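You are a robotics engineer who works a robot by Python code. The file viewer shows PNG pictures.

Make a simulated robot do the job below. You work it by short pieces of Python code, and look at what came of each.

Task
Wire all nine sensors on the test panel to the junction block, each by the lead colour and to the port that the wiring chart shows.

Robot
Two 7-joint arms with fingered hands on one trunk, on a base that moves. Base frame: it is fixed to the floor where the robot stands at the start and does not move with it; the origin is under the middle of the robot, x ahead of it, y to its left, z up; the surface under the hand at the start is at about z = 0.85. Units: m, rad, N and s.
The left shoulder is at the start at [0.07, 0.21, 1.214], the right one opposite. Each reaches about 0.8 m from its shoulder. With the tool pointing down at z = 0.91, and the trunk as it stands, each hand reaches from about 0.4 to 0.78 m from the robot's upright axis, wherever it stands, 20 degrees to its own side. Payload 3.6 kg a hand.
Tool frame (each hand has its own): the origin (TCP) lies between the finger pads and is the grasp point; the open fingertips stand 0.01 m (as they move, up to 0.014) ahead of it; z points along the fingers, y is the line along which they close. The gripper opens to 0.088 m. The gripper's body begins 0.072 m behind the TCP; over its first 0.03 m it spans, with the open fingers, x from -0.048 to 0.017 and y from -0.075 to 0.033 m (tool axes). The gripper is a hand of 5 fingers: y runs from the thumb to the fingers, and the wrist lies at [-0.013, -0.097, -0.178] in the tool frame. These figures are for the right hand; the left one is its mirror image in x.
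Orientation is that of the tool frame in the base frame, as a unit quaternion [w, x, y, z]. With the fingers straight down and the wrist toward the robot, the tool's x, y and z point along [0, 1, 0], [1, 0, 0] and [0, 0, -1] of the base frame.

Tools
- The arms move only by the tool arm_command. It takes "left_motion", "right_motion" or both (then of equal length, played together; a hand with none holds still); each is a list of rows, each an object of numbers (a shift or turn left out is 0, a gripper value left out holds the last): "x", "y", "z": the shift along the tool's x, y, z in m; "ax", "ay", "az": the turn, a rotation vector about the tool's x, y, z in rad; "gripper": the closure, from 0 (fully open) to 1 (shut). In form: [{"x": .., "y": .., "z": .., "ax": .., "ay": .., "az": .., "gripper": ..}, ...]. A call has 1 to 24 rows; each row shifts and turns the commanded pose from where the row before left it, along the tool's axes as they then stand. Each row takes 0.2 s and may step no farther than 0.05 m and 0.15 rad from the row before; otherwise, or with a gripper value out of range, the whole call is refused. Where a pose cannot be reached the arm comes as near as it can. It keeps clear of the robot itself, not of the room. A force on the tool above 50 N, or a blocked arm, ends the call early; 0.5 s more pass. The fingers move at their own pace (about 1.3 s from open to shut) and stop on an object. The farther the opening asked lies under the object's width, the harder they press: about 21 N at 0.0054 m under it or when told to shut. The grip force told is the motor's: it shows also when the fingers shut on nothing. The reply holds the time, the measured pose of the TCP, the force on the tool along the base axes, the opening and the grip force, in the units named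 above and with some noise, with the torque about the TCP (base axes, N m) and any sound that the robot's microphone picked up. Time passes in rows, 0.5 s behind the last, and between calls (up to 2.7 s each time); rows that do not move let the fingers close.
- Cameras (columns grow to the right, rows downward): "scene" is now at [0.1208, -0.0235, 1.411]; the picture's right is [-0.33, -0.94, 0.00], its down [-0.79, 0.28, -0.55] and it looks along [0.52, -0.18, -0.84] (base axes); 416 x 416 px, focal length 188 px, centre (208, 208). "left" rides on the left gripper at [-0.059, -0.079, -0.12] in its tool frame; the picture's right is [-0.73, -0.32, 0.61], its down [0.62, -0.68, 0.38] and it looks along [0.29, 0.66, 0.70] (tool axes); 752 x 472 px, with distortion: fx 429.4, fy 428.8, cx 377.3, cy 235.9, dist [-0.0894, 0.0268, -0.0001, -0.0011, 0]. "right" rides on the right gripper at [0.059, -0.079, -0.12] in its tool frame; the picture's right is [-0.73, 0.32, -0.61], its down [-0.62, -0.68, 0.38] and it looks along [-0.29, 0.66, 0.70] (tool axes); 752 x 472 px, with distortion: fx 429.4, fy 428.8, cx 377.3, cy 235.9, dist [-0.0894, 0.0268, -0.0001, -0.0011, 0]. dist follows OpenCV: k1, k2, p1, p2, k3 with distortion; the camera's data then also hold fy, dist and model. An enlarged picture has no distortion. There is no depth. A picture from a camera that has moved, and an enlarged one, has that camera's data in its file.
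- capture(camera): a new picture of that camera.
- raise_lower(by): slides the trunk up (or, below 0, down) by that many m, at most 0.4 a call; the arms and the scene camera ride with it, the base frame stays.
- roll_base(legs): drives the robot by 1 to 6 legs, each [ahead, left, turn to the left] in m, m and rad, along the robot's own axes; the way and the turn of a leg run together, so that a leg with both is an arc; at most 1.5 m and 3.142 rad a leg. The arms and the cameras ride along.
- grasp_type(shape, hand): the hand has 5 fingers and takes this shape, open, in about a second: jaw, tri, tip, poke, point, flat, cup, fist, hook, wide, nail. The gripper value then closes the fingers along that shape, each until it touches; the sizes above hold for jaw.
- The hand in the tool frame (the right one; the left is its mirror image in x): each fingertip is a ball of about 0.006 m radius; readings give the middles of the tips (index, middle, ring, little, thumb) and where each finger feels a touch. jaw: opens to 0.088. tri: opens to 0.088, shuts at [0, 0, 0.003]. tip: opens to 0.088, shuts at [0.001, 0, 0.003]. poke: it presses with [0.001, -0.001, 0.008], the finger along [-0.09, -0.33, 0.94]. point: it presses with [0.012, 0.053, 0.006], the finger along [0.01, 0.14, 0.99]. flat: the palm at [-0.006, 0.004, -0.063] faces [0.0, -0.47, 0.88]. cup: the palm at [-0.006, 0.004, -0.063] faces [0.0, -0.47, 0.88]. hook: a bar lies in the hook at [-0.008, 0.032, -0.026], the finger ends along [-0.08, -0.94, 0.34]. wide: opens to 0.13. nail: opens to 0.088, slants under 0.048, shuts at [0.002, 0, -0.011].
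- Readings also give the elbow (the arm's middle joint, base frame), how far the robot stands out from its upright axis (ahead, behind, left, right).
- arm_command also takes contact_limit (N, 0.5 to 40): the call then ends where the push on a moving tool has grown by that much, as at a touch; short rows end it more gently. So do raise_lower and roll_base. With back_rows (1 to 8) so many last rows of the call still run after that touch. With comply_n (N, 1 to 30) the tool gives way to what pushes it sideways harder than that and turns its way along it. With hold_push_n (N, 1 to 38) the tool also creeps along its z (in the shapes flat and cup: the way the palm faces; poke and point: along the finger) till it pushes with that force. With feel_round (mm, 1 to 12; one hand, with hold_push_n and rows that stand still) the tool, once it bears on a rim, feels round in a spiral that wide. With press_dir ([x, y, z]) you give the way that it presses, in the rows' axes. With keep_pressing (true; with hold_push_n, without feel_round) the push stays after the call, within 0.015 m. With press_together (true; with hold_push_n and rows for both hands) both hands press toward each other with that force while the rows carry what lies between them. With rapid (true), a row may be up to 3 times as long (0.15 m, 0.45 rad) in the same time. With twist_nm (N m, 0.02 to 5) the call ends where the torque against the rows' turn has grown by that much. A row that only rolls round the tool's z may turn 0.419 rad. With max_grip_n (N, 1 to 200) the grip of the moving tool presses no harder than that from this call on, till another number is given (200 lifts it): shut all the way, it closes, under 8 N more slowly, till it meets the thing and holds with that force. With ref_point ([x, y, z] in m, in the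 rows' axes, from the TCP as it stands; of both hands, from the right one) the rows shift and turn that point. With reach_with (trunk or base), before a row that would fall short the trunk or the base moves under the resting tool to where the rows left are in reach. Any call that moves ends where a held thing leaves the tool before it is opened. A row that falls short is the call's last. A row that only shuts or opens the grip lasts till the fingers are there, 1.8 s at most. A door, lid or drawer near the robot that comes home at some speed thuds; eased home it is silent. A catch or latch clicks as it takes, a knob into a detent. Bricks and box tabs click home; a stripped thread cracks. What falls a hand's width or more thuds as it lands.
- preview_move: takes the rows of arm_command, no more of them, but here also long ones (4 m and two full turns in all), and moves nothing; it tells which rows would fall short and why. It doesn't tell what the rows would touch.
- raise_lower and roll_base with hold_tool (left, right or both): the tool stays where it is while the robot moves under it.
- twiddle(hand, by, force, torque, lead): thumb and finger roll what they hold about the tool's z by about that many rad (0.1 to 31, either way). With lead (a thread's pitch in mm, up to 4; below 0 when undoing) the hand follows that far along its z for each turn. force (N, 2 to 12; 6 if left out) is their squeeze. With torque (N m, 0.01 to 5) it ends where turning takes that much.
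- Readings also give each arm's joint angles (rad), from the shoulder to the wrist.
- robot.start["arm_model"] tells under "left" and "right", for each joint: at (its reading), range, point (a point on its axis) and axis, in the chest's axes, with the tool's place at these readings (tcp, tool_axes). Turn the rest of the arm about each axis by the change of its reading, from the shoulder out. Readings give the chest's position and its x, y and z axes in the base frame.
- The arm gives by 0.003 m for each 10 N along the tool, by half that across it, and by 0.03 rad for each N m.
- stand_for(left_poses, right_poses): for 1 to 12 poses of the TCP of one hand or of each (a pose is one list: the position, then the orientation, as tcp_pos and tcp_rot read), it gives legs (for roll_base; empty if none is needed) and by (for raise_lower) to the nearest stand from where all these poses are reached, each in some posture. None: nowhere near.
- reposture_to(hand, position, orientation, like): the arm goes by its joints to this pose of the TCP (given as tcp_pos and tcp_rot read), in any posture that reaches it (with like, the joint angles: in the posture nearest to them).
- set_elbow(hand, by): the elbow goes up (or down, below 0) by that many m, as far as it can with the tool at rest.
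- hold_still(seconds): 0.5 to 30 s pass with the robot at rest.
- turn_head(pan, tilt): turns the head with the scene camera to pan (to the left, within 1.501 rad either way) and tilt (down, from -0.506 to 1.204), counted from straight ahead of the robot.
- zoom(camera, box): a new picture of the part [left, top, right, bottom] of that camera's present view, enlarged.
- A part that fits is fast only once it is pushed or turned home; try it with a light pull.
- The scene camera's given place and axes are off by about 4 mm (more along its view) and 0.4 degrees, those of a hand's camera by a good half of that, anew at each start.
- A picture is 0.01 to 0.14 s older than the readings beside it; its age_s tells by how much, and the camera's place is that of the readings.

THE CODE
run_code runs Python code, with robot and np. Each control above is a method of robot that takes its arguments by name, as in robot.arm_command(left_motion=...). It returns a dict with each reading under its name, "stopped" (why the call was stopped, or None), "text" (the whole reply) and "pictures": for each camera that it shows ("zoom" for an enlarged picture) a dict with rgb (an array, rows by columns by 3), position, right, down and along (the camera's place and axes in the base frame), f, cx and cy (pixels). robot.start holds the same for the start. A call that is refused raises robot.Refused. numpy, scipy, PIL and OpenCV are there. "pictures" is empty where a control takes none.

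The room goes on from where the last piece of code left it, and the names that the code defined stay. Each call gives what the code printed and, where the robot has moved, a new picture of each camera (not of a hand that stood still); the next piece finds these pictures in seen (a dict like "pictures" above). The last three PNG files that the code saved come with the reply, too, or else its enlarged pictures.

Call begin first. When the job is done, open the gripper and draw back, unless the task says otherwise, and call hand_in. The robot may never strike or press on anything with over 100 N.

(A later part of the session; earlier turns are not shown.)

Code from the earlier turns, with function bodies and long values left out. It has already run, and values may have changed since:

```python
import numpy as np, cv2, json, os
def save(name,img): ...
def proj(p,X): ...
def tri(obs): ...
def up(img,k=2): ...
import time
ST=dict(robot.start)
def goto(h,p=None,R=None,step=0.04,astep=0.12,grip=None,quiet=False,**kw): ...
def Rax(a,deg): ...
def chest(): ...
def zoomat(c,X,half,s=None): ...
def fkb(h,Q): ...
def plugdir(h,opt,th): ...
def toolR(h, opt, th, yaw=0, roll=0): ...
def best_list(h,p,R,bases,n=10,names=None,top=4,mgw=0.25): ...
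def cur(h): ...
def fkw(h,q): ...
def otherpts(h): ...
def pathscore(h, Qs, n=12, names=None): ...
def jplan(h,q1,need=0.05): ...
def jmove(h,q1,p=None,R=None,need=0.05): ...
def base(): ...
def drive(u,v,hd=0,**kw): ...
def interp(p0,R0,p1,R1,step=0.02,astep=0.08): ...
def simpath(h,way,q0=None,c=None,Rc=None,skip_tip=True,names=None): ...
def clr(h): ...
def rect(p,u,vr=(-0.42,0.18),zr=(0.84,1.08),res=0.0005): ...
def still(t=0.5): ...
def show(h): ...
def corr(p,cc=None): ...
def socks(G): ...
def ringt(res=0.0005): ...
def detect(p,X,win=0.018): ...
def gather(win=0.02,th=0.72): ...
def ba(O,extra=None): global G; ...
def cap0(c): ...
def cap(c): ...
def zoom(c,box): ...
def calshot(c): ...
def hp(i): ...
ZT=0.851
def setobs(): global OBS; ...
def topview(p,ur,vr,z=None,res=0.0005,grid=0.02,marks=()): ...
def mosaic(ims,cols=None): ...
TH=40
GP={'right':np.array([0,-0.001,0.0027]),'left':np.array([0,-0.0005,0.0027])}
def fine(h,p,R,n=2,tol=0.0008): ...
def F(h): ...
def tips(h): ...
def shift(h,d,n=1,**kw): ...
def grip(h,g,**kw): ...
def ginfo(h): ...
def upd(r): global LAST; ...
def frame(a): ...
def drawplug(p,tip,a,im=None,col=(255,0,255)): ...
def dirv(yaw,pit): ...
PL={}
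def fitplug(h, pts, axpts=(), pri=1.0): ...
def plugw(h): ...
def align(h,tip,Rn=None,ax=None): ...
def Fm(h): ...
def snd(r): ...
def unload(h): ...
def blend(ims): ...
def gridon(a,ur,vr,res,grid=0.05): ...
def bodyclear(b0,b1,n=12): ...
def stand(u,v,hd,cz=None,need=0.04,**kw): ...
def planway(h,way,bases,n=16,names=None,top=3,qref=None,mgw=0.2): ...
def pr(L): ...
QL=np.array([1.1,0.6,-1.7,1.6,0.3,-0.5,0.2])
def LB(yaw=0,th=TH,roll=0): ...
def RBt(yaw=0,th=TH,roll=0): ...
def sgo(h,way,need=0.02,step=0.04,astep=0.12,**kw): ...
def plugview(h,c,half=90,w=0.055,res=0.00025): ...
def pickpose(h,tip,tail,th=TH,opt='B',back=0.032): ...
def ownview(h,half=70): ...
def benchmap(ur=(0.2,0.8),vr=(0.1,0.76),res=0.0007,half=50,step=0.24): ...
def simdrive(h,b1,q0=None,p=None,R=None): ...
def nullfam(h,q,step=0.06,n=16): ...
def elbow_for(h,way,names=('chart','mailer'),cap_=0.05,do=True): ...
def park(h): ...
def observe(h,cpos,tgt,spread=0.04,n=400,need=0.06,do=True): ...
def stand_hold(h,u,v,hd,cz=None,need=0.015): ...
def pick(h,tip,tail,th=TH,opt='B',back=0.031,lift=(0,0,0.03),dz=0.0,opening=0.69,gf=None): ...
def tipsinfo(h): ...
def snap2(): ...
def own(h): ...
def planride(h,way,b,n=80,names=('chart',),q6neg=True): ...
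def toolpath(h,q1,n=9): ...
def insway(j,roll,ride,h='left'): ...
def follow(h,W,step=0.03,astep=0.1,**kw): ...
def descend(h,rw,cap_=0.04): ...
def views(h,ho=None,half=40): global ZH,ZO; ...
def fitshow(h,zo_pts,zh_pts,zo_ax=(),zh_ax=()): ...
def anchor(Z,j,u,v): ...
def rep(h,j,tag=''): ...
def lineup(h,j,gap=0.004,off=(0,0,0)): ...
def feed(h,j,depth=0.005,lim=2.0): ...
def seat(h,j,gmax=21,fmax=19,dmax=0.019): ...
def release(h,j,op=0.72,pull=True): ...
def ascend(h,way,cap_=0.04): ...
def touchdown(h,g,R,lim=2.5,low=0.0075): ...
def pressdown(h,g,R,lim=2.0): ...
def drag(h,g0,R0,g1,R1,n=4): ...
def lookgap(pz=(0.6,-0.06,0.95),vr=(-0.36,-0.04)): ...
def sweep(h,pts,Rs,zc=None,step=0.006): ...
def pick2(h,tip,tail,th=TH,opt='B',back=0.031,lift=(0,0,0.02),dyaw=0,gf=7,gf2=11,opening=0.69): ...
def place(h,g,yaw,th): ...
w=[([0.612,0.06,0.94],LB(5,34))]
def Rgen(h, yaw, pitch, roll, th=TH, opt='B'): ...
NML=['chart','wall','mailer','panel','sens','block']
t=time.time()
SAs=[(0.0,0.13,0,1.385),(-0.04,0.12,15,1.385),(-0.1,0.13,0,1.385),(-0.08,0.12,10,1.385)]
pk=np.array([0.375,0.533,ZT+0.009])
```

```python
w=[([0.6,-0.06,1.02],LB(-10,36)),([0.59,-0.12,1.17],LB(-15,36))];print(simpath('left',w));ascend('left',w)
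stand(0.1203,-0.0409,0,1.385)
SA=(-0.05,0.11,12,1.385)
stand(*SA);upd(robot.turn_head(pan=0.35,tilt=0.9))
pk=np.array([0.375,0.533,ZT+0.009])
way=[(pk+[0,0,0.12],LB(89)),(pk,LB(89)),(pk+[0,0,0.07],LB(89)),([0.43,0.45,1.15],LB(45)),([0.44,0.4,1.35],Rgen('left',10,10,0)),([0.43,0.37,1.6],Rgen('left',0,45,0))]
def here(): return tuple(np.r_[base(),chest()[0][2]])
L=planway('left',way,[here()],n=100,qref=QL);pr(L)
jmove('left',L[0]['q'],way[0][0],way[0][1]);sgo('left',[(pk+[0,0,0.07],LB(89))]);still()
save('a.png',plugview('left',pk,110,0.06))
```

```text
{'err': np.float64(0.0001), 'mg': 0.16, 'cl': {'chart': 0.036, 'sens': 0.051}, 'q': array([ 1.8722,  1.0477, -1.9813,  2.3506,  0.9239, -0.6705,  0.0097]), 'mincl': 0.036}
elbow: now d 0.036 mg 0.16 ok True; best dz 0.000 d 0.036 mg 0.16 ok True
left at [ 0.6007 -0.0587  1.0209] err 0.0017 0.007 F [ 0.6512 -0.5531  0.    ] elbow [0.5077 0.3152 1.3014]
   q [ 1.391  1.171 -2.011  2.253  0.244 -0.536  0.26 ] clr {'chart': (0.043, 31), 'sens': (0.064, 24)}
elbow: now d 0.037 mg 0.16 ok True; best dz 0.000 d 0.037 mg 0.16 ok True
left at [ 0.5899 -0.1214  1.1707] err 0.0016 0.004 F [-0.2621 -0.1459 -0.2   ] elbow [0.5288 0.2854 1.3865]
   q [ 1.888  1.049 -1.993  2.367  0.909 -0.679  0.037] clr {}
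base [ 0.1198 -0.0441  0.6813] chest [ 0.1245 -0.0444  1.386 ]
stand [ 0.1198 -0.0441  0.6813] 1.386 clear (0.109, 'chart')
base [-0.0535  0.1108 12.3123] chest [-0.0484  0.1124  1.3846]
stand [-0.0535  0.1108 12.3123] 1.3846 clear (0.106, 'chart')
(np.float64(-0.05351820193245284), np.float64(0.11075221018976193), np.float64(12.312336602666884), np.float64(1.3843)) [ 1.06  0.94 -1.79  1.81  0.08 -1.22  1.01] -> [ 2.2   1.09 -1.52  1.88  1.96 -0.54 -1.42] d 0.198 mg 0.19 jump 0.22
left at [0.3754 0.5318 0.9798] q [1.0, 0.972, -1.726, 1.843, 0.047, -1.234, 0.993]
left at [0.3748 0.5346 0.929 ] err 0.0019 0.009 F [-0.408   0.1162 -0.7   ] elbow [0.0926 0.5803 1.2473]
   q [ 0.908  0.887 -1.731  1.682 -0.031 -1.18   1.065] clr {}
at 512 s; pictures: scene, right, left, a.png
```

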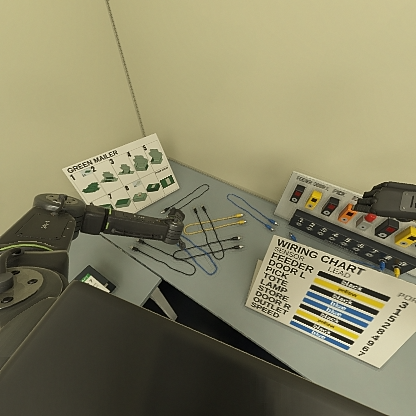

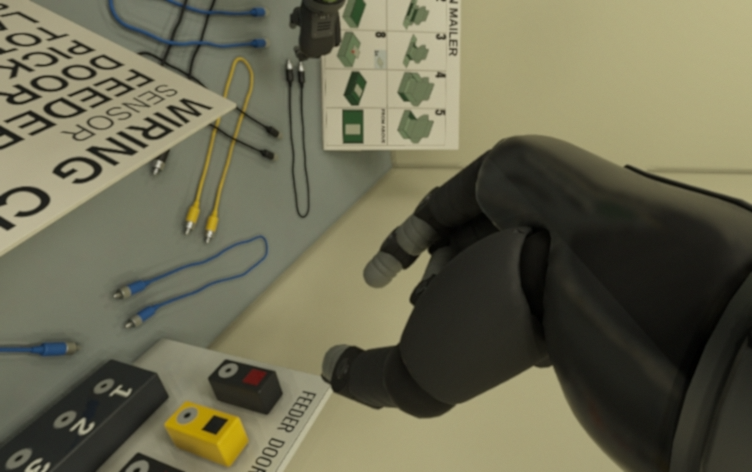

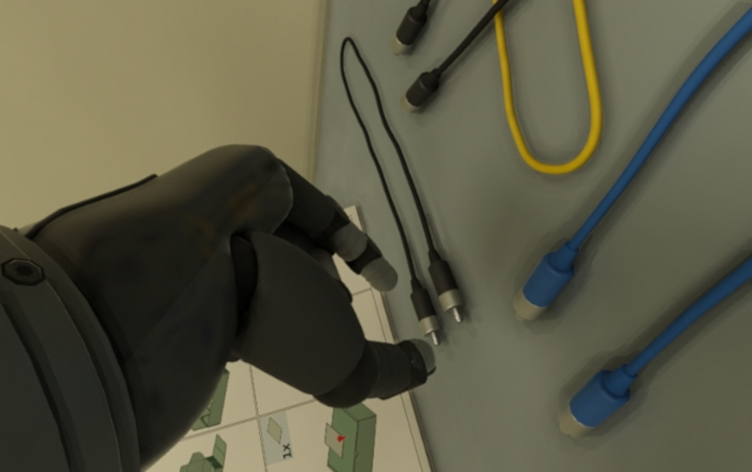

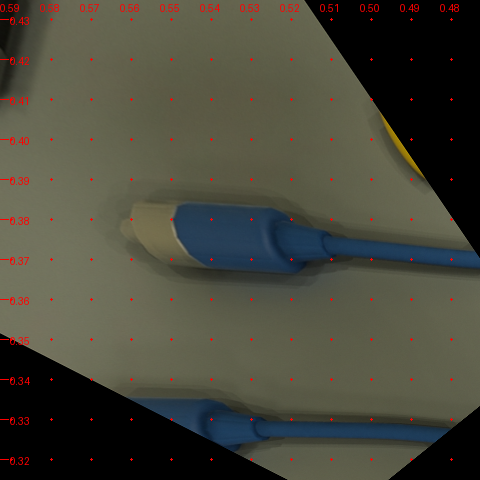

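```python
ok=pick2('left',(0.3775,0.5625),(0.374,0.511));assert ok
save('a.png',own('left')['rgb'][:,150:600])
HOLD=(np.array([0.43,0.37,1.6]),Rgen('left',0,45,0))
up_=[([0.40,0.50,1.0],LB(75)),([0.43,0.45,1.15],LB(45)),([0.44,0.4,1.35],Rgen('left',10,10,0)),HOLD]
print(simpath('left',up_));elbow_for('left',up_)
sgo('left',up_[:3],step=0.015,astep=0.06);still();tipsinfo('left')
```

```text
elbow: now d 0.201 mg 0.30 ok True; best dz 0.000 d 0.201 mg 0.30 ok True
STOPPED: stopped in row 11 (left hand): the force on the tool changed by as much as was asked; the commanded pose now lies on the row's line, as far along as the tool got
w 0.0255 gf 0.0 idx [0.3925 0.5307 0.8566] th [0.3555 0.533  0.8579] touch [array([0.395 , 0.5336, 0.8499]), None] F [0.1 0.1 0.5]
w 0.0035 gf 7.1 idx [0.3854 0.5313 0.857 ] th [0.3649 0.5317 0.8578] touch [array([0.3846, 0.533 , 0.855 ]), array([0.3686, 0.5321, 0.857 ])] F [0.5 0.1 2.5]
w 0.0043 gf 5.6 idx [0.3848 0.5305 0.8825] th [0.3634 0.5314 0.8841] touch [array([0.381 , 0.5308, 0.8827]), array([0.368 , 0.5311, 0.882 ])] F [-0.1  0.4 -0.2]
HELD
{'err': np.float64(0.0001), 'mg': 0.32, 'cl': {}, 'q': array([ 2.0814,  1.1082, -1.3606,  1.9048,  1.8802, -0.6064, -1.3625]), 'mincl': 0.078}
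elbow: now d 0.213 mg 0.33 ok True; best dz 0.000 d 0.213 mg 0.33 ok True
left at [0.4005 0.4988 0.9992] err 0.0015 0.005 F [-0.4567  0.2036 -0.4   ] elbow [0.0881 0.5992 1.2844]
left at [0.4287 0.4491 1.1501] err 0.0016 0.010 F [-0.0684  0.5342 -0.1   ] elbow [0.0637 0.6233 1.3623]
left at [0.4404 0.4019 1.3496] err 0.0020 0.006 F [ 0.8251  0.5737 -0.2   ] elbow [0.0506 0.6286 1.426 ]
   q [ 1.838  1.197 -1.597  2.047  1.695 -0.689 -1.025] clr {}
w 0.0043 gf 5.0 idx [0.4449 0.3922 1.346 ] th [0.4411 0.4134 1.3467] touch [array([0.4434, 0.3959, 1.3463]), array([0.4407, 0.4093, 1.3474])] F [-0.1 -0.2 -0.2]
at 533 s; pictures: scene, left, a.png
```

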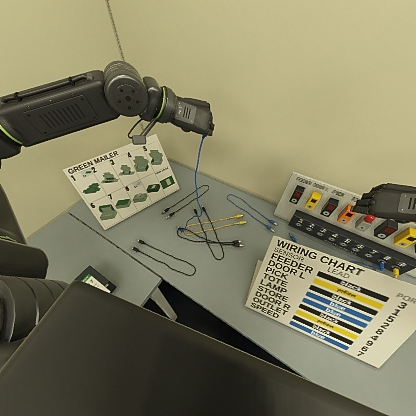

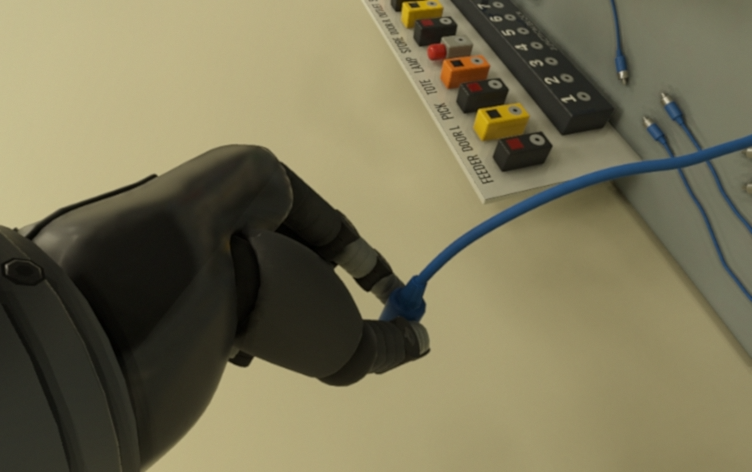

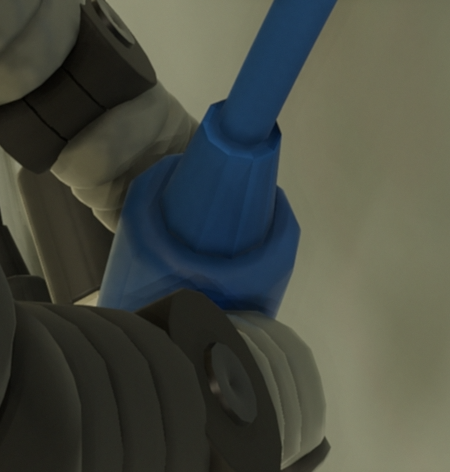

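```python
HOLD=(np.array([0.44,0.37,1.6]),Rgen('left',0,58,0))
up_=[([0.44,0.39,1.42],Rgen('left',5,40,0)),HOLD];print(simpath('left',up_))
sgo('left',up_,step=0.012,astep=0.06);upd(robot.turn_head(pan=0.3,tilt=0.55));still(6);tipsinfo('left')
S=cap('scene');Rr=cap('right');save('a.png',mosaic([up(S['rgb'],1.5),Rr['rgb']]));save('b.png',own('left')['rgb'][:,150:600])
```

```text
{'err': np.float64(0.0002), 'mg': 0.32, 'cl': {}, 'q': array([ 1.9881,  1.1512, -1.3825,  1.9895,  1.7079, -0.3353, -1.3992]), 'mincl': 0.33}
left at [0.4409 0.3908 1.4215] err 0.0019 0.006 F [-0.1748 -0.0973 -0.8   ] elbow [0.02   0.6333 1.4134]
left at [0.4385 0.3706 1.5989] err 0.0019 0.008 F [-0.3207  0.1649 -0.3   ] elbow [0.048  0.6242 1.4564]
   q [ 1.979  1.164 -1.374  2.011  1.7   -0.33  -1.398] clr {}
w 0.0041 gf 5.4 idx [0.4419 0.3604 1.5991] th [0.4416 0.3811 1.5987] touch [array([0.4417, 0.3642, 1.5997]), array([0.4413, 0.3778, 1.5988])] F [-0.1 -0.  -0.4]
at 548 s; pictures: scene, left, a.png, b.png
```

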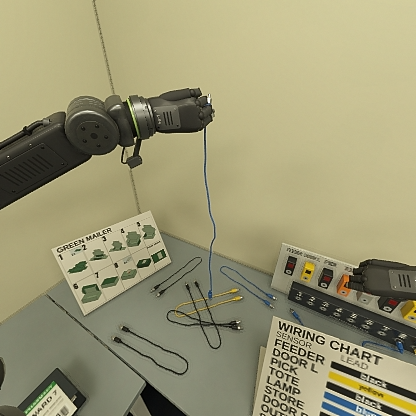

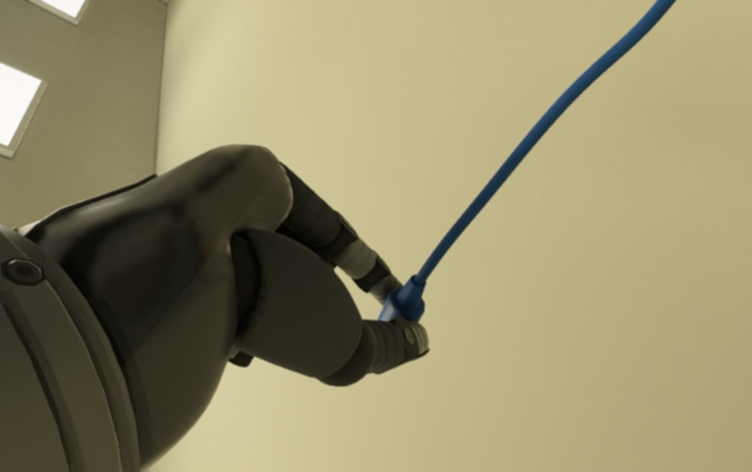

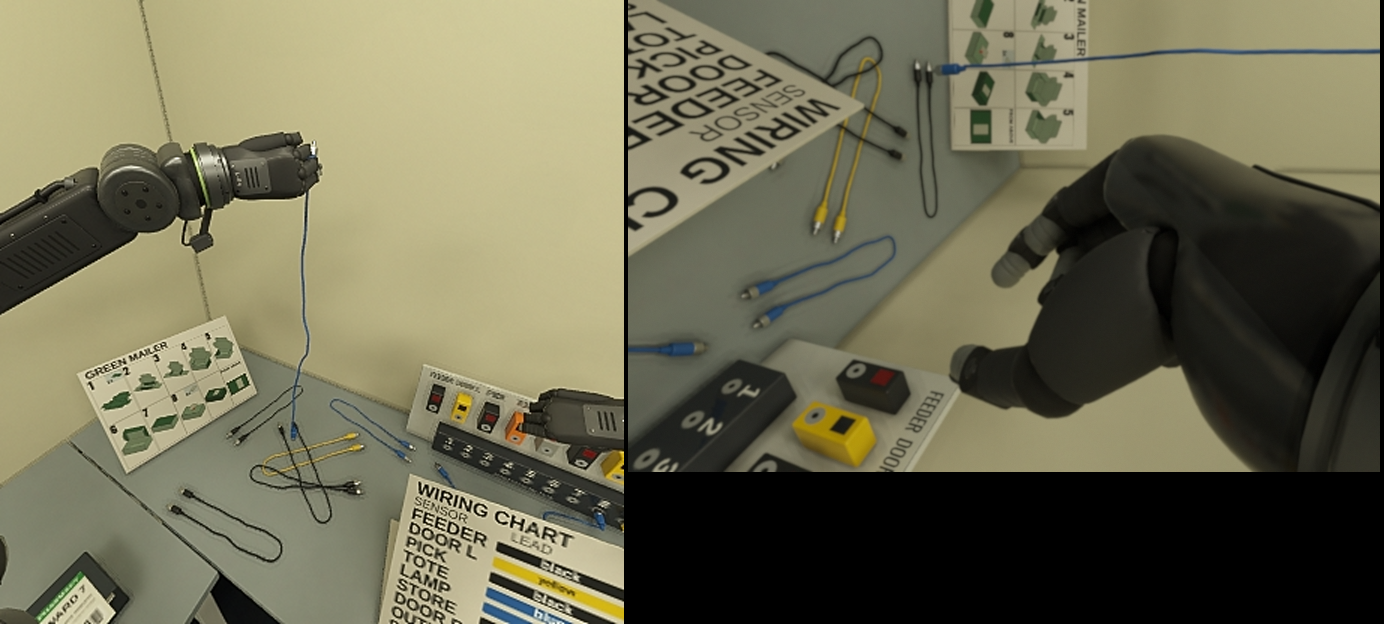

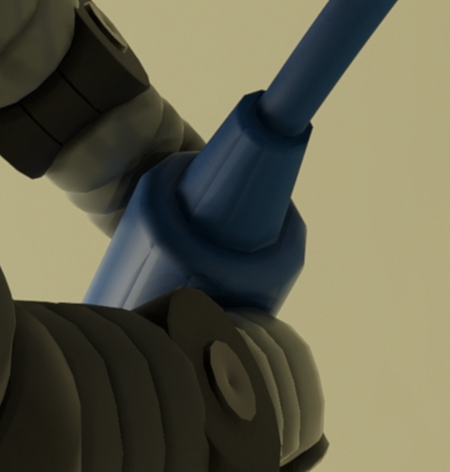

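```python
S=cap('scene');Rr=cap('right')
X,e=tri([(S,196,289),(Rr,322,69)]);print(X,e)
zs1=zoomat('scene',X,35,S);zr1=zoomat('right',X,40,Rr);still(0.7);zs2=zoomat('scene',X,35,S);zr2=zoomat('right',X,40,Rr)
save('a.png',np.vstack([mosaic([zs1['rgb'],zr1['rgb']]),mosaic([zs2['rgb'],zr2['rgb']])]))
tip,a=plugw('left');ZO=zoomat('scene',tip-a*0.025,35,S);ZH=own('left');save('b.png',mosaic([cv2.copyMakeBorder(ZO['rgb'],0,0,0,336,cv2.BORDER_CONSTANT),ZH['rgb']]))
```

```text
[0.4198 0.3989 1.0437] [0.0017, 0.0017]
at 553 s; pictures: scene, a.png, b.png
```

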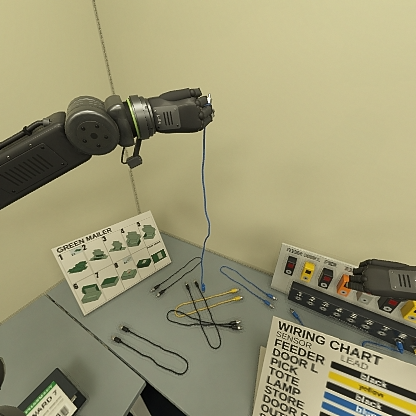

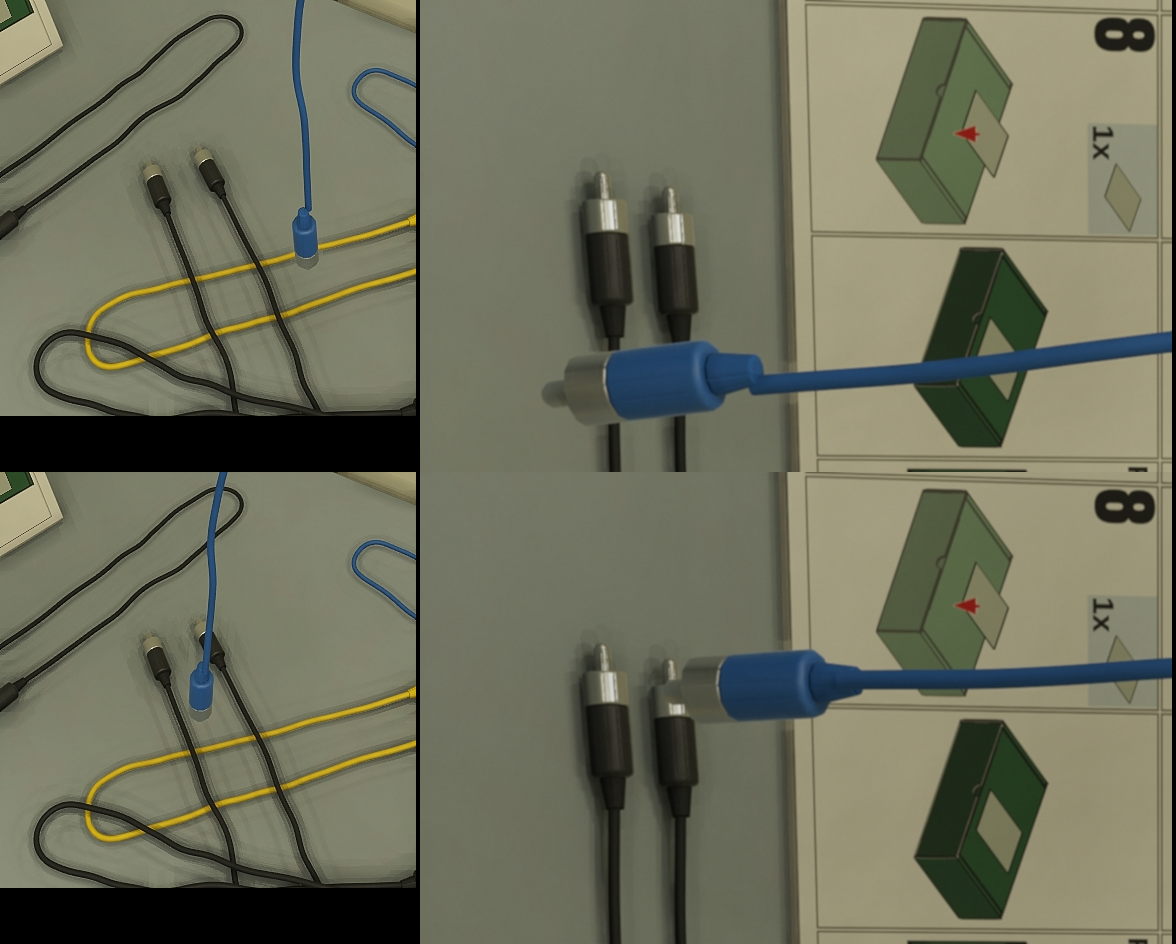

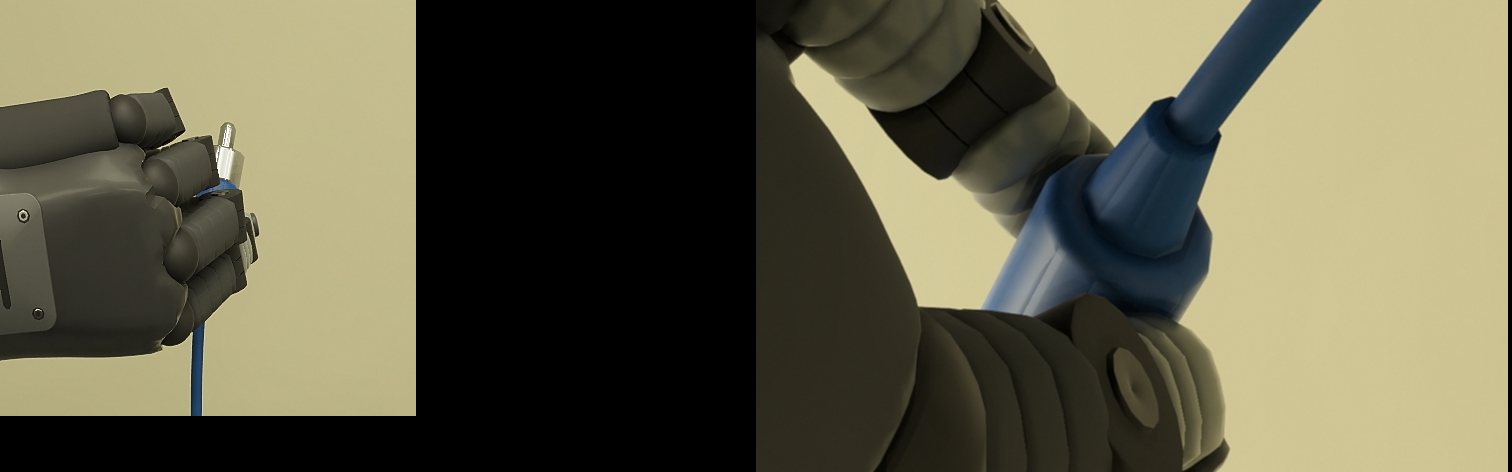

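```python
def bluemask(im,col='blue'):
    im=im.astype(int);r,g,b=im[...,0],im[...,1],im[...,2]
    if col=='blue': return (b>r+25)&(b>g+5)
    if col=='yellow': return (r>b+75)&(g>b+55)
    return (im.max(2)<55)
def bodyc(Z,uv,col,rad,win=150):
    m=bluemask(Z['rgb'],col).astype(np.uint8);dt=cv2.distanceTransform(m,cv2.DIST_L2,5)
    y,x=np.mgrid[:m.shape[0],:m.shape[1]];dt[(x-uv[0])**2+(y-uv[1])**2>win**2]=0
    k=dt>0.72*dt.max();n,lab=cv2.connectedComponents(k.astype(np.uint8));l=lab.ravel()[dt.argmax()];k=lab==l
    return np.array([x[k].mean(),y[k].mean()]),dt.max()
def swing(X,col='blue',n=6,dt=0.5):
    P=[]
    for i in range(n):
        zs=zoomat('scene',X,35,S);zr=zoomat('right',X,45,Rr)
        a,_=bodyc(zs,proj(zs,X),col,10,130);b,_=bodyc(zr,proj(zr,X),col,20,300);P.append(tri([(zs,*a),(zr,*b)])[0]);still(dt)
    P=np.array(P);print('mean',P.mean(0),'range mm',np.round(np.ptp(P,axis=0)*1000,1));return P.mean(0)
X=np.array([0.435,0.375,1.04]);X=swing(X);still(30);X=swing(X);still(30);X=swing(X);tipsinfo('left')
```

```text
mean [0.4302 0.3721 1.0382] range mm [21.4 24.1  8.2]
mean [0.4307 0.3729 1.0383] range mm [0.  0.  0.1]
mean [0.4307 0.373  1.0382] range mm [0.  0.  0.1]
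w 0.0034 gf 5.2 idx [0.4419 0.3604 1.5991] th [0.4422 0.3812 1.5995] touch [array([0.4419, 0.3647, 1.5996]), array([0.4415, 0.3776, 1.5994])] F [ 0.2 -0.2 -0.8]
at 625 s; pictures: scene, 727_zoom.png, 729_zoom.png, 730_zoom.png
```

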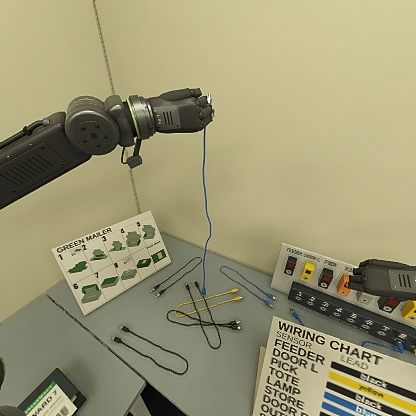

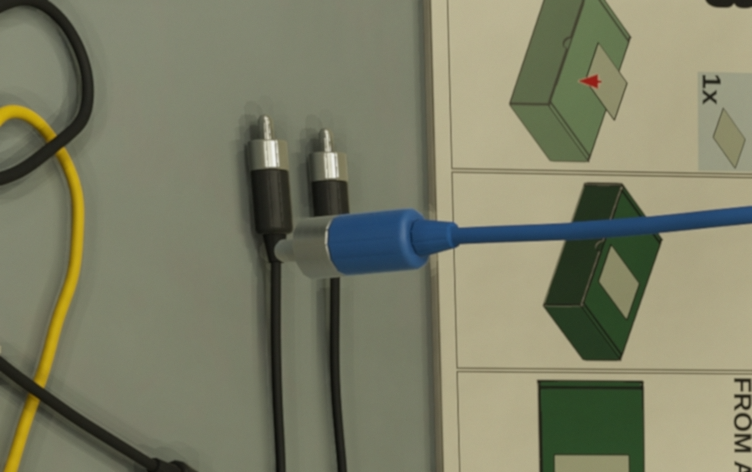

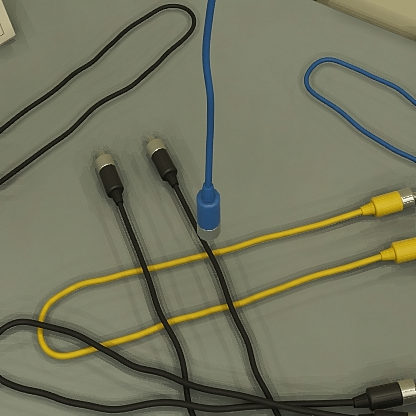

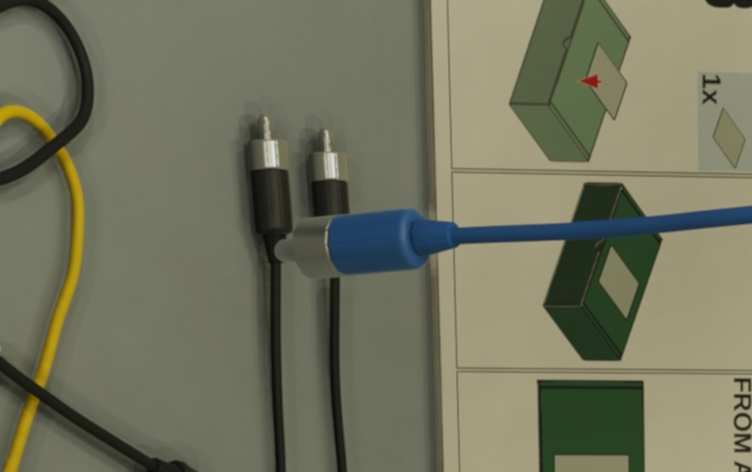

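```python
def thof(h):
    a=PL[h][1];print('theta_eff %.1f, side %.1f'%(np.degrees(np.arctan2(a[2],abs(a[0]))),np.degrees(np.arcsin(a[1]))))
fitshow('left',[(228,129,0.0025)],[(1196,118,0.051),(1155,207,0.041)],[(227,165)]);thof('left')
for pt in(75,90,105):
    print(pt,simpath('left',[([0.44,0.36,1.65],Rgen('left',0,pt,0))]))
```

```text
tip [0.4565 0.3689 1.629 ] yaw 4.1 pitch 69.1 grip behind tip 0.0328 off [-0.0028  0.0028  0.001 ] cost 7.0 tool (array([0.0273, 0.0014, 0.0221]), array([ 0.8727, -0.031 ,  0.4873]))
theta_eff 29.2, side -1.8
75 {'err': np.float64(0.0002), 'mg': 0.51, 'cl': {}, 'q': array([ 1.9132,  1.1024, -1.315 ,  1.9706,  1.3199, -0.1209, -1.2312]), 'mincl': 0.363}
90 {'err': np.float64(0.0002), 'mg': 0.49, 'cl': {}, 'q': array([ 1.4638,  1.011 , -0.9032,  1.9748,  0.9375, -0.0168, -1.2215]), 'mincl': 0.312}
105 {'err': np.float64(0.0002), 'mg': 0.47, 'cl': {}, 'q': array([ 1.2894,  0.9083, -0.7937,  1.9065,  0.7918,  0.2062, -1.3738]), 'mincl': 0.291}
at 625 s; pictures: a.png
```

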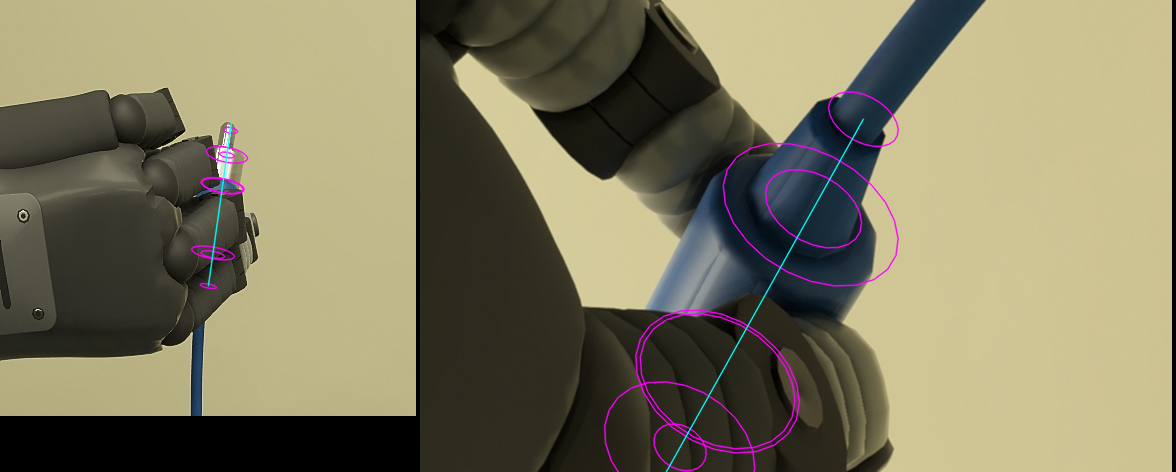

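```python
sgo('left',[([0.44,0.355,1.655],Rgen('left',0,72,0))],step=0.006,astep=0.03)
RG=Rgen('right',283,-90,0);AD=RG@np.array([np.sin(np.radians(TH)),0,np.cos(np.radians(TH))]);print('approach dir',AD)
X=np.array([0.435,0.358,1.093])
way=[(X-AD*0.07,RG),(X,RG),(X+[0,-0.05,0.08],RG)]
L=planway('right',way,[here()]*3,n=60,qref=cur('right'));pr(L)
grip('right',0.6)
jmove('right',L[0]['q'],way[0][0],RG,need=0.05);show('right')
still(25)
S=cap('scene');Rr=cap('right');X=swing(X,n=3)
save('a.png',mosaic([zoomat('scene',X,35,S)['rgb'],zoomat('right',X,90,Rr)['rgb']]))
```

```text
left at [0.4404 0.3547 1.6545] err 0.0007 0.004 F [-0.1558  0.4855 -1.3   ] elbow [0.0667 0.6169 1.4637]
   q [ 2.004  1.091 -1.368  1.965  1.367 -0.176 -1.199] clr {}
approach dir [-0.225   0.9744 -0.    ]
(np.float64(-0.05351820193245284), np.float64(0.11075221018976193), np.float64(12.312336602666884), np.float64(1.3895)) [ 0.54  0.32 -0.84  1.71  0.55 -0.8   1.19] -> [ 0.63  0.26 -0.79  1.86  0.52 -1.05  1.29] d 0.007 mg 0.36 jump 0.08
(np.float64(-0.05351820193245284), np.float64(0.11075221018976193), np.float64(12.312336602666884), np.float64(1.3895)) [ 0.59  0.36 -0.9   1.71  0.54 -0.77  1.26] -> [ 0.67  0.3  -0.85  1.86  0.53 -1.02  1.35] d 0.007 mg 0.39 jump 0.08
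(np.float64(-0.05351820193245284), np.float64(0.11075221018976193), np.float64(12.312336602666884), np.float64(1.3895)) [ 0.6   0.37 -0.92  1.71  0.54 -0.77  1.28] -> [ 0.69  0.31 -0.87  1.86  0.53 -1.01  1.36] d 0.007 mg 0.4 jump 0.08
right at [0.4508 0.2904 1.093 ] q [0.524, 0.318, -0.827, 1.747, 0.525, -0.829, 1.201]
   q [ 0.524  0.318 -0.827  1.747  0.525 -0.829  1.201] clr {'chart': (0.008, 30)}
mean [0.4413 0.3558 1.0967] range mm [0.2 0.2 1.1]
at 658 s; pictures: scene, right, left, a.png
```

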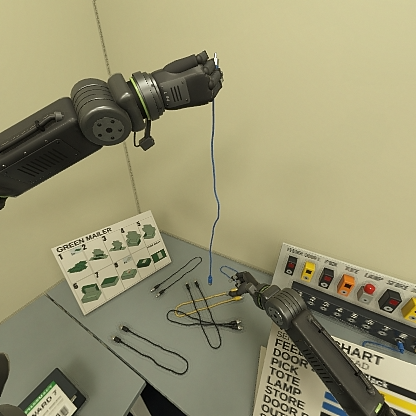

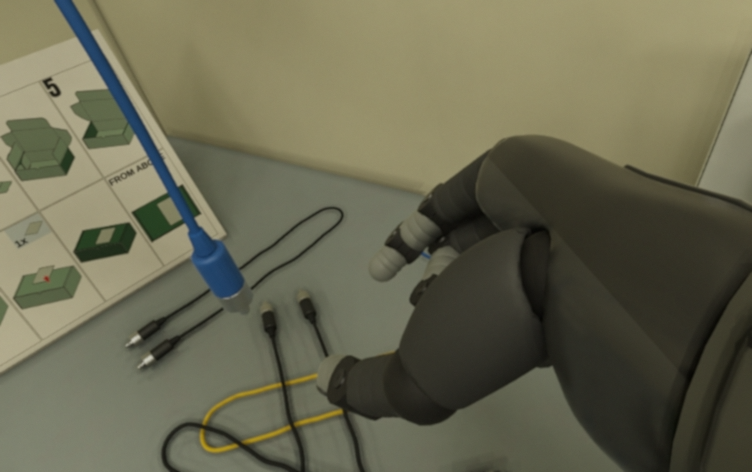

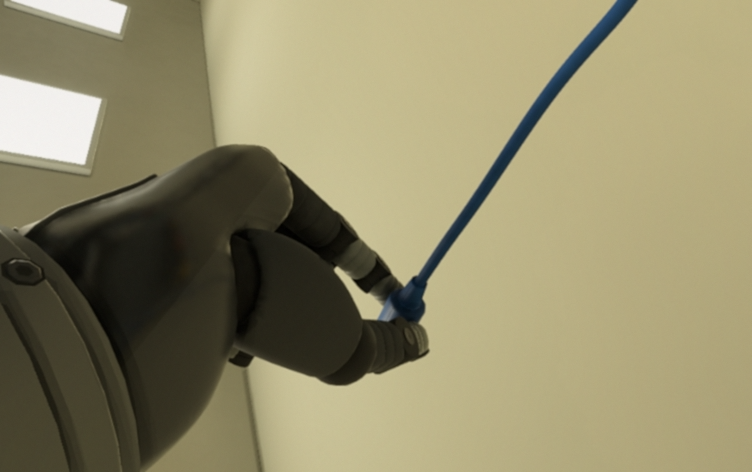

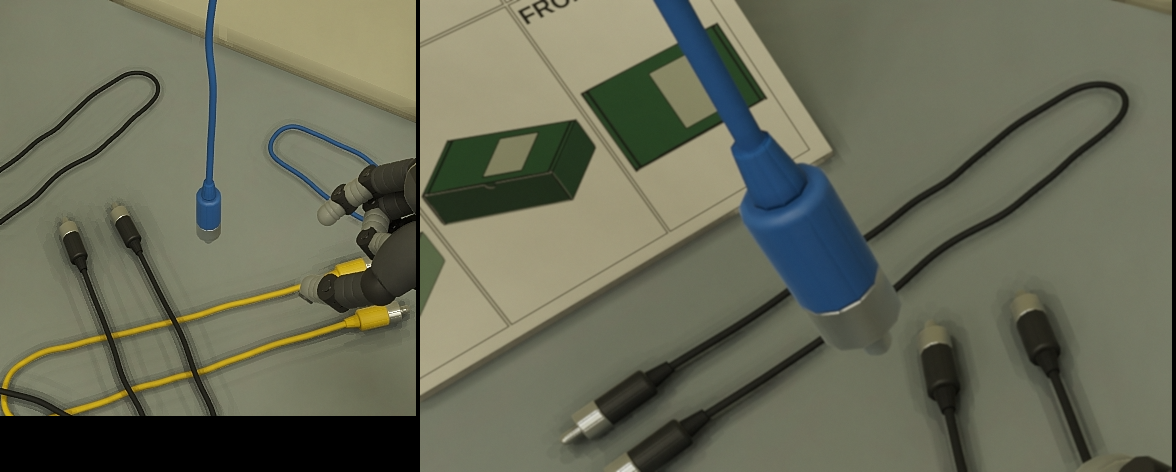

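```python
from scipy.optimize import minimize
print(Fm('right'))
def hullmask(Z,tip,a,segs,shape,k=4):
    b,c=frame(a);t=np.linspace(0,2*np.pi,20,endpoint=False)[:,None];m=np.zeros(shape,np.uint8)
    for seg in segs:
        P=np.vstack([tip-a*s+r*(np.cos(t)*b+np.sin(t)*c) for s,r in seg]);uv=proj(Z,P)
        cv2.fillConvexPoly(m,cv2.convexHull(np.round(uv*16).astype(np.int32)),255,cv2.LINE_AA,4)
    return m.astype(np.float32)/255
SEGS=[[(0.0197,0.0072),(0.039,0.0072),(0.0408,0.0058)],[(0.041,0.0041),(0.051,0.0029)],[(0.051,0.002),(0.058,0.002)]]
def fitfree(Zs,X,col,a=np.array([0,0,-1.])):
    Ms=[cv2.GaussianBlur(bluemask(Z['rgb'],col).astype(np.float32)*2-1,(0,0),2) for Z in Zs]
    def cost(x):
        tip=X+x*0.001+a*0.030;tot=0
        for Z,M in zip(Zs,Ms):
            m=hullmask(Z,tip,a,SEGS,M.shape);tot+=(m*M).sum()/(Z['f']*0.001/np.linalg.norm(X-Z['position']))**2
        return -tot/len(Zs)
    best=None
    for s0 in([0,0,0],[0,0,4],[0,0,-4]):
        s=minimize(cost,np.array(s0,float),method='Nelder-Mead',options=dict(initial_simplex=np.array(s0)+np.vstack([np.zeros(3),np.eye(3)*3]),xatol=0.05,fatol=0.05))
        if best is None or s.fun<best.fun: best=s
    Xn=X+best.x*0.001;print('plug centre',Xn,'score %.0f'%-best.fun);return Xn
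Zs=[]
for back in(0.065,0.04,0.02):
    goto('right',X-AD*back-RG@GP['right'],RG,step=0.01,quiet=True);still();Zs.append(zoomat('right',X,80))
Xn=fitfree(Zs,X,'blue');dn=np.array([0,0,-1.])
save('a.png',mosaic([drawplug(Z,Xn+dn*0.03,dn)[:,170:580] for Z in Zs]))
```

```text
[ 0.0047  0.1972 -0.11  ]
plug centre [0.4432 0.3604 1.0917] score 371
at 663 s; pictures: scene, right, a.png
```

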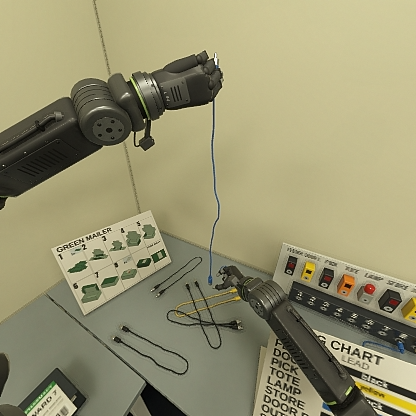

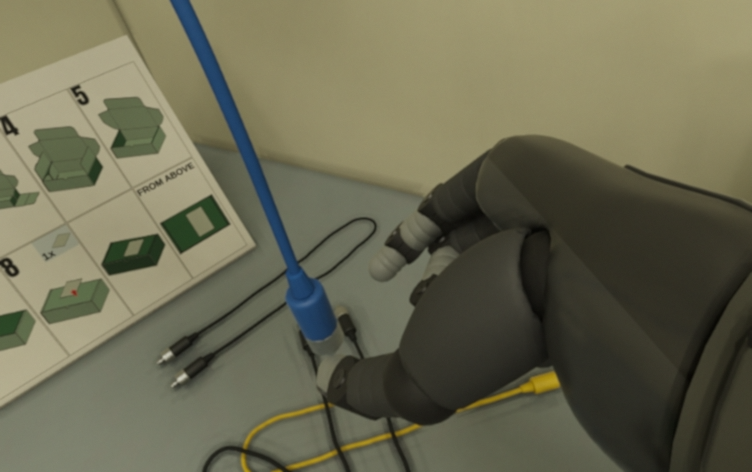

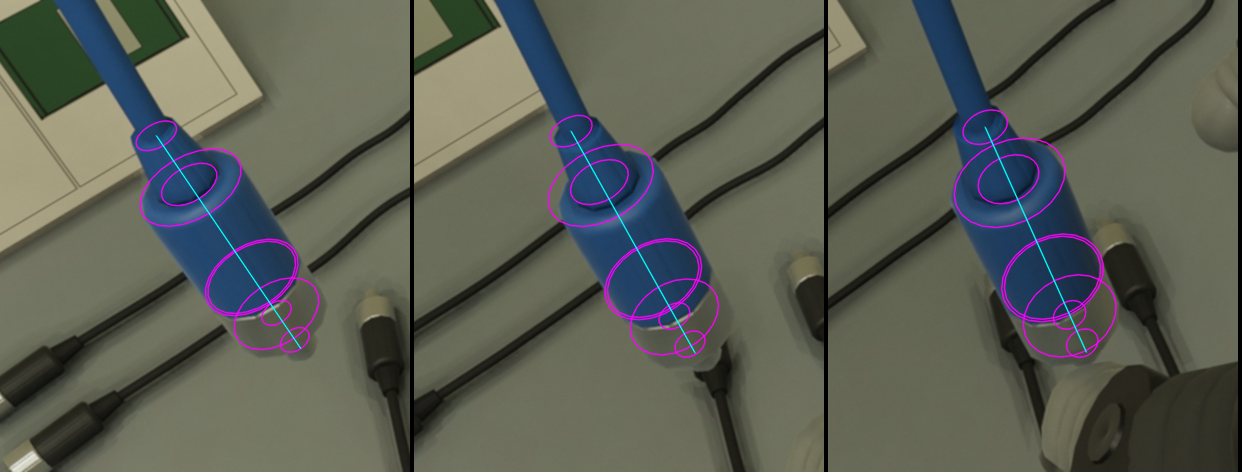

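```python
Xg=0.75*Xn+0.25*X+[0,0,0.001]
p=Xg-RG@GP['right'];goto('right',p,RG,step=0.005,quiet=True);fine('right',p,RG,3,0.0007);still()
PL['right']=(GP['right']+plugdir('right','B',TH)*0.031,plugdir('right','B',TH))
grip('right',0.76);still();Z=own('right');ims=[drawplug(Z,*plugw('right'))[:,150:600]]
upd(robot.arm_command(right_motion=[{'gripper':1.0},{},{},{}],max_grip_n=6));tipsinfo('right');Z=own('right');ims.append(drawplug(Z,*plugw('right'))[:,150:600])
def touchavg(h,n=5):
    T=[];C=[]
    for i in range(n):
        still();t=LAST.get(h+'_touch')
        if t is None or t[0] is None or t[4] is None: print('no touch',t);return None
        T.append([t[0],t[4]]);C.append(np.array(ST[h+'_fingertips'])[[0,4]])
    T=np.mean(T,0);C=np.mean(C,0);a=PL[h][1];dn=np.array([-np.sign(a[0])*a[2],0,abs(a[0])])
    print('touch-centre along out dir mm',np.round((T-C)@dn*1000,1),'tip gap %.4f'%np.linalg.norm(C[0]-C[1]),'gf',ST[h+'_gripper_force']);return (T-C)@dn
touchavg('right');touchavg('left')
save('a.png',mosaic(ims))
```

```text
w 0.0000 gf 6.2 idx [0.4491 0.3613 1.0947] th [0.4405 0.3568 1.0942] touch [array([0.454 , 0.3484, 1.1052]), array([0.4422, 0.3438, 1.106 ])] F [-0.  -0.   0.1]
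touch-centre along out dir mm [-13.6 -13.6] tip gap 0.0096 gf 6.1
touch-centre along out dir mm [-0.  -0.6] tip gap 0.0210 gf 5.0
at 676 s; pictures: scene, right, a.png
```

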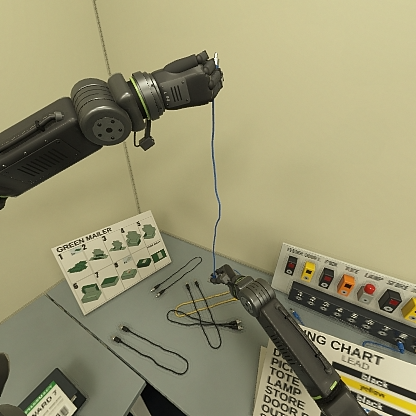

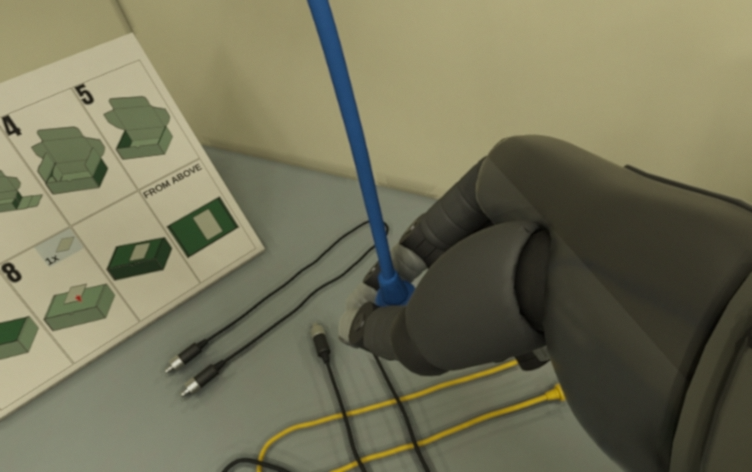

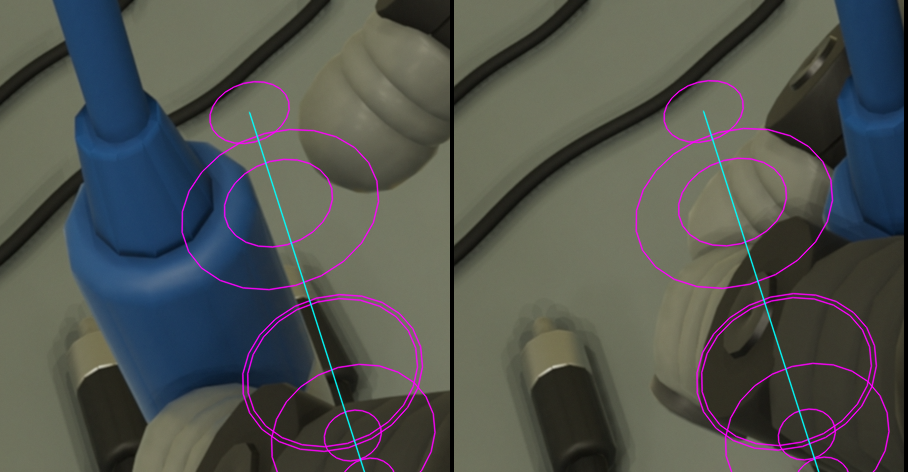

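```python
shift('right',AD*0.012,n=6);grip('right',0.45);shift('right',-AD*0.012,n=6);still(25)
def hangfit(h,X,col,wscene=True):
    S=cap('scene');Zs=[zoomat(h,X,70),zoomat(h,X,70),zoomat('scene',X,35,S)]
    return Zs
Zs=hangfit('right',Xg,'blue');Xo=fitfree(Zs[:2],Xg,'blue');Xb=fitfree([Zs[0],Zs[2]],Xg,'blue')
T=tips('right')[[0,4]];print('tips',T)
zs=Zs[2];im=drawplug(zs,Xb+dn*0.03,dn)
for t in T: cv2.circle(im,tuple(np.round(proj(zs,t)).astype(int)),int(0.006*zs['f']/np.linalg.norm(t-zs['position'])),(0,255,0),1)
im2=drawplug(Zs[0],Xb+dn*0.03,dn)
for t in T: cv2.circle(im2,tuple(np.round(proj(Zs[0],t)).astype(int)),int(0.006*Zs[0]['f']/np.linalg.norm(t-Zs[0]['position'])),(0,255,0),1)
save('a.png',mosaic([up(im[100:336,100:336],2),im2]))
```

```text
plug centre [0.4403 0.3609 1.0925] score 325
plug centre [0.4381 0.3577 1.0986] score 287
tips [[0.475  0.3679 1.0914]
 [0.4153 0.3531 1.0917]]
at 707 s; pictures: scene, right, a.png
```

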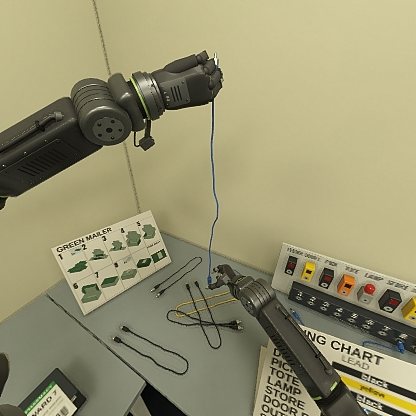

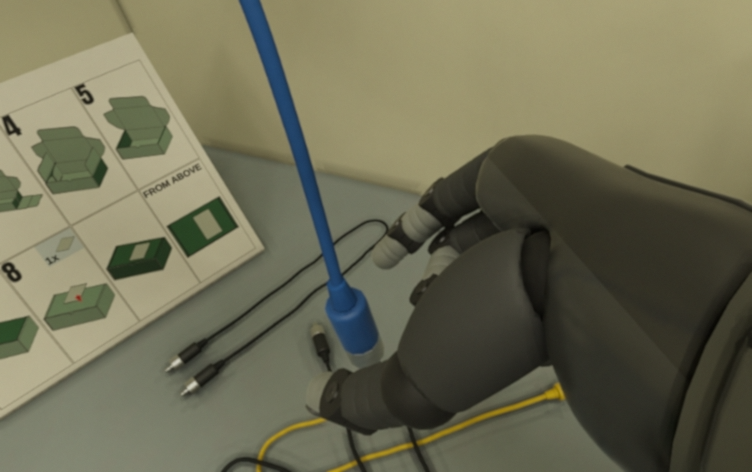

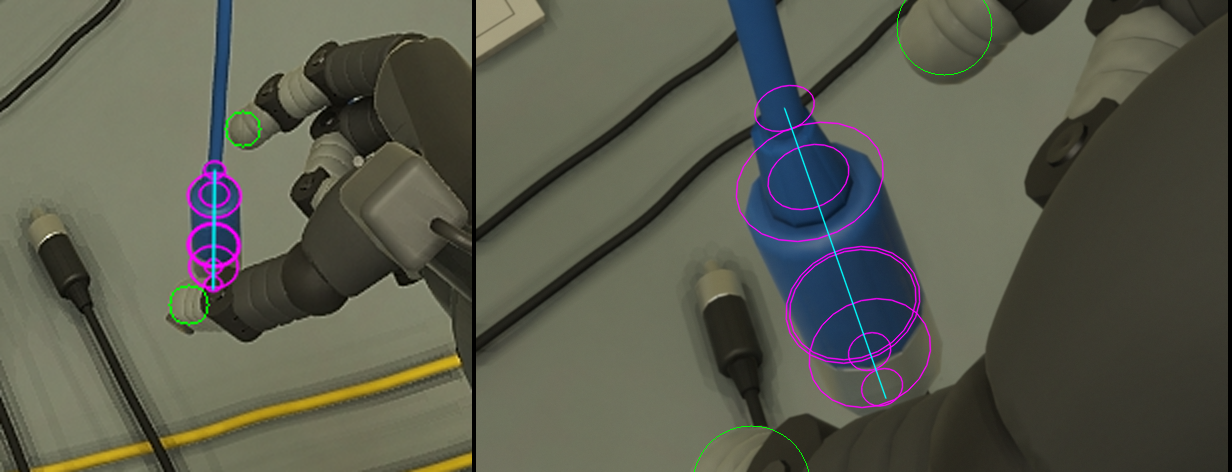

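```python
Xg=np.array([0.439,0.359,1.0965]);p=Xg-RG@GP['right'];goto('right',p,RG,step=0.004,quiet=True);fine('right',p,RG,3,0.0007);still()
def slowclose(h,g0,g1,n=8,**kw):
    return upd(robot.arm_command(**{h+'_motion':[{'gripper':float(g)} for g in np.linspace(g0,g1,n)]},**kw))
slowclose('right',0.5,0.72);still()
def hangpic(h):
    T=tips(h)[[0,4]];zs=zoomat('scene',T.mean(0),35);Z=own(h)
    return [up(zs['rgb'][130:286,130:286],3),drawplug(Z,*plugw(h))[:,150:600]]
ims=hangpic('right');save('a.png',mosaic(ims))
```

```text
at 713 s; pictures: scene, right, a.png
```

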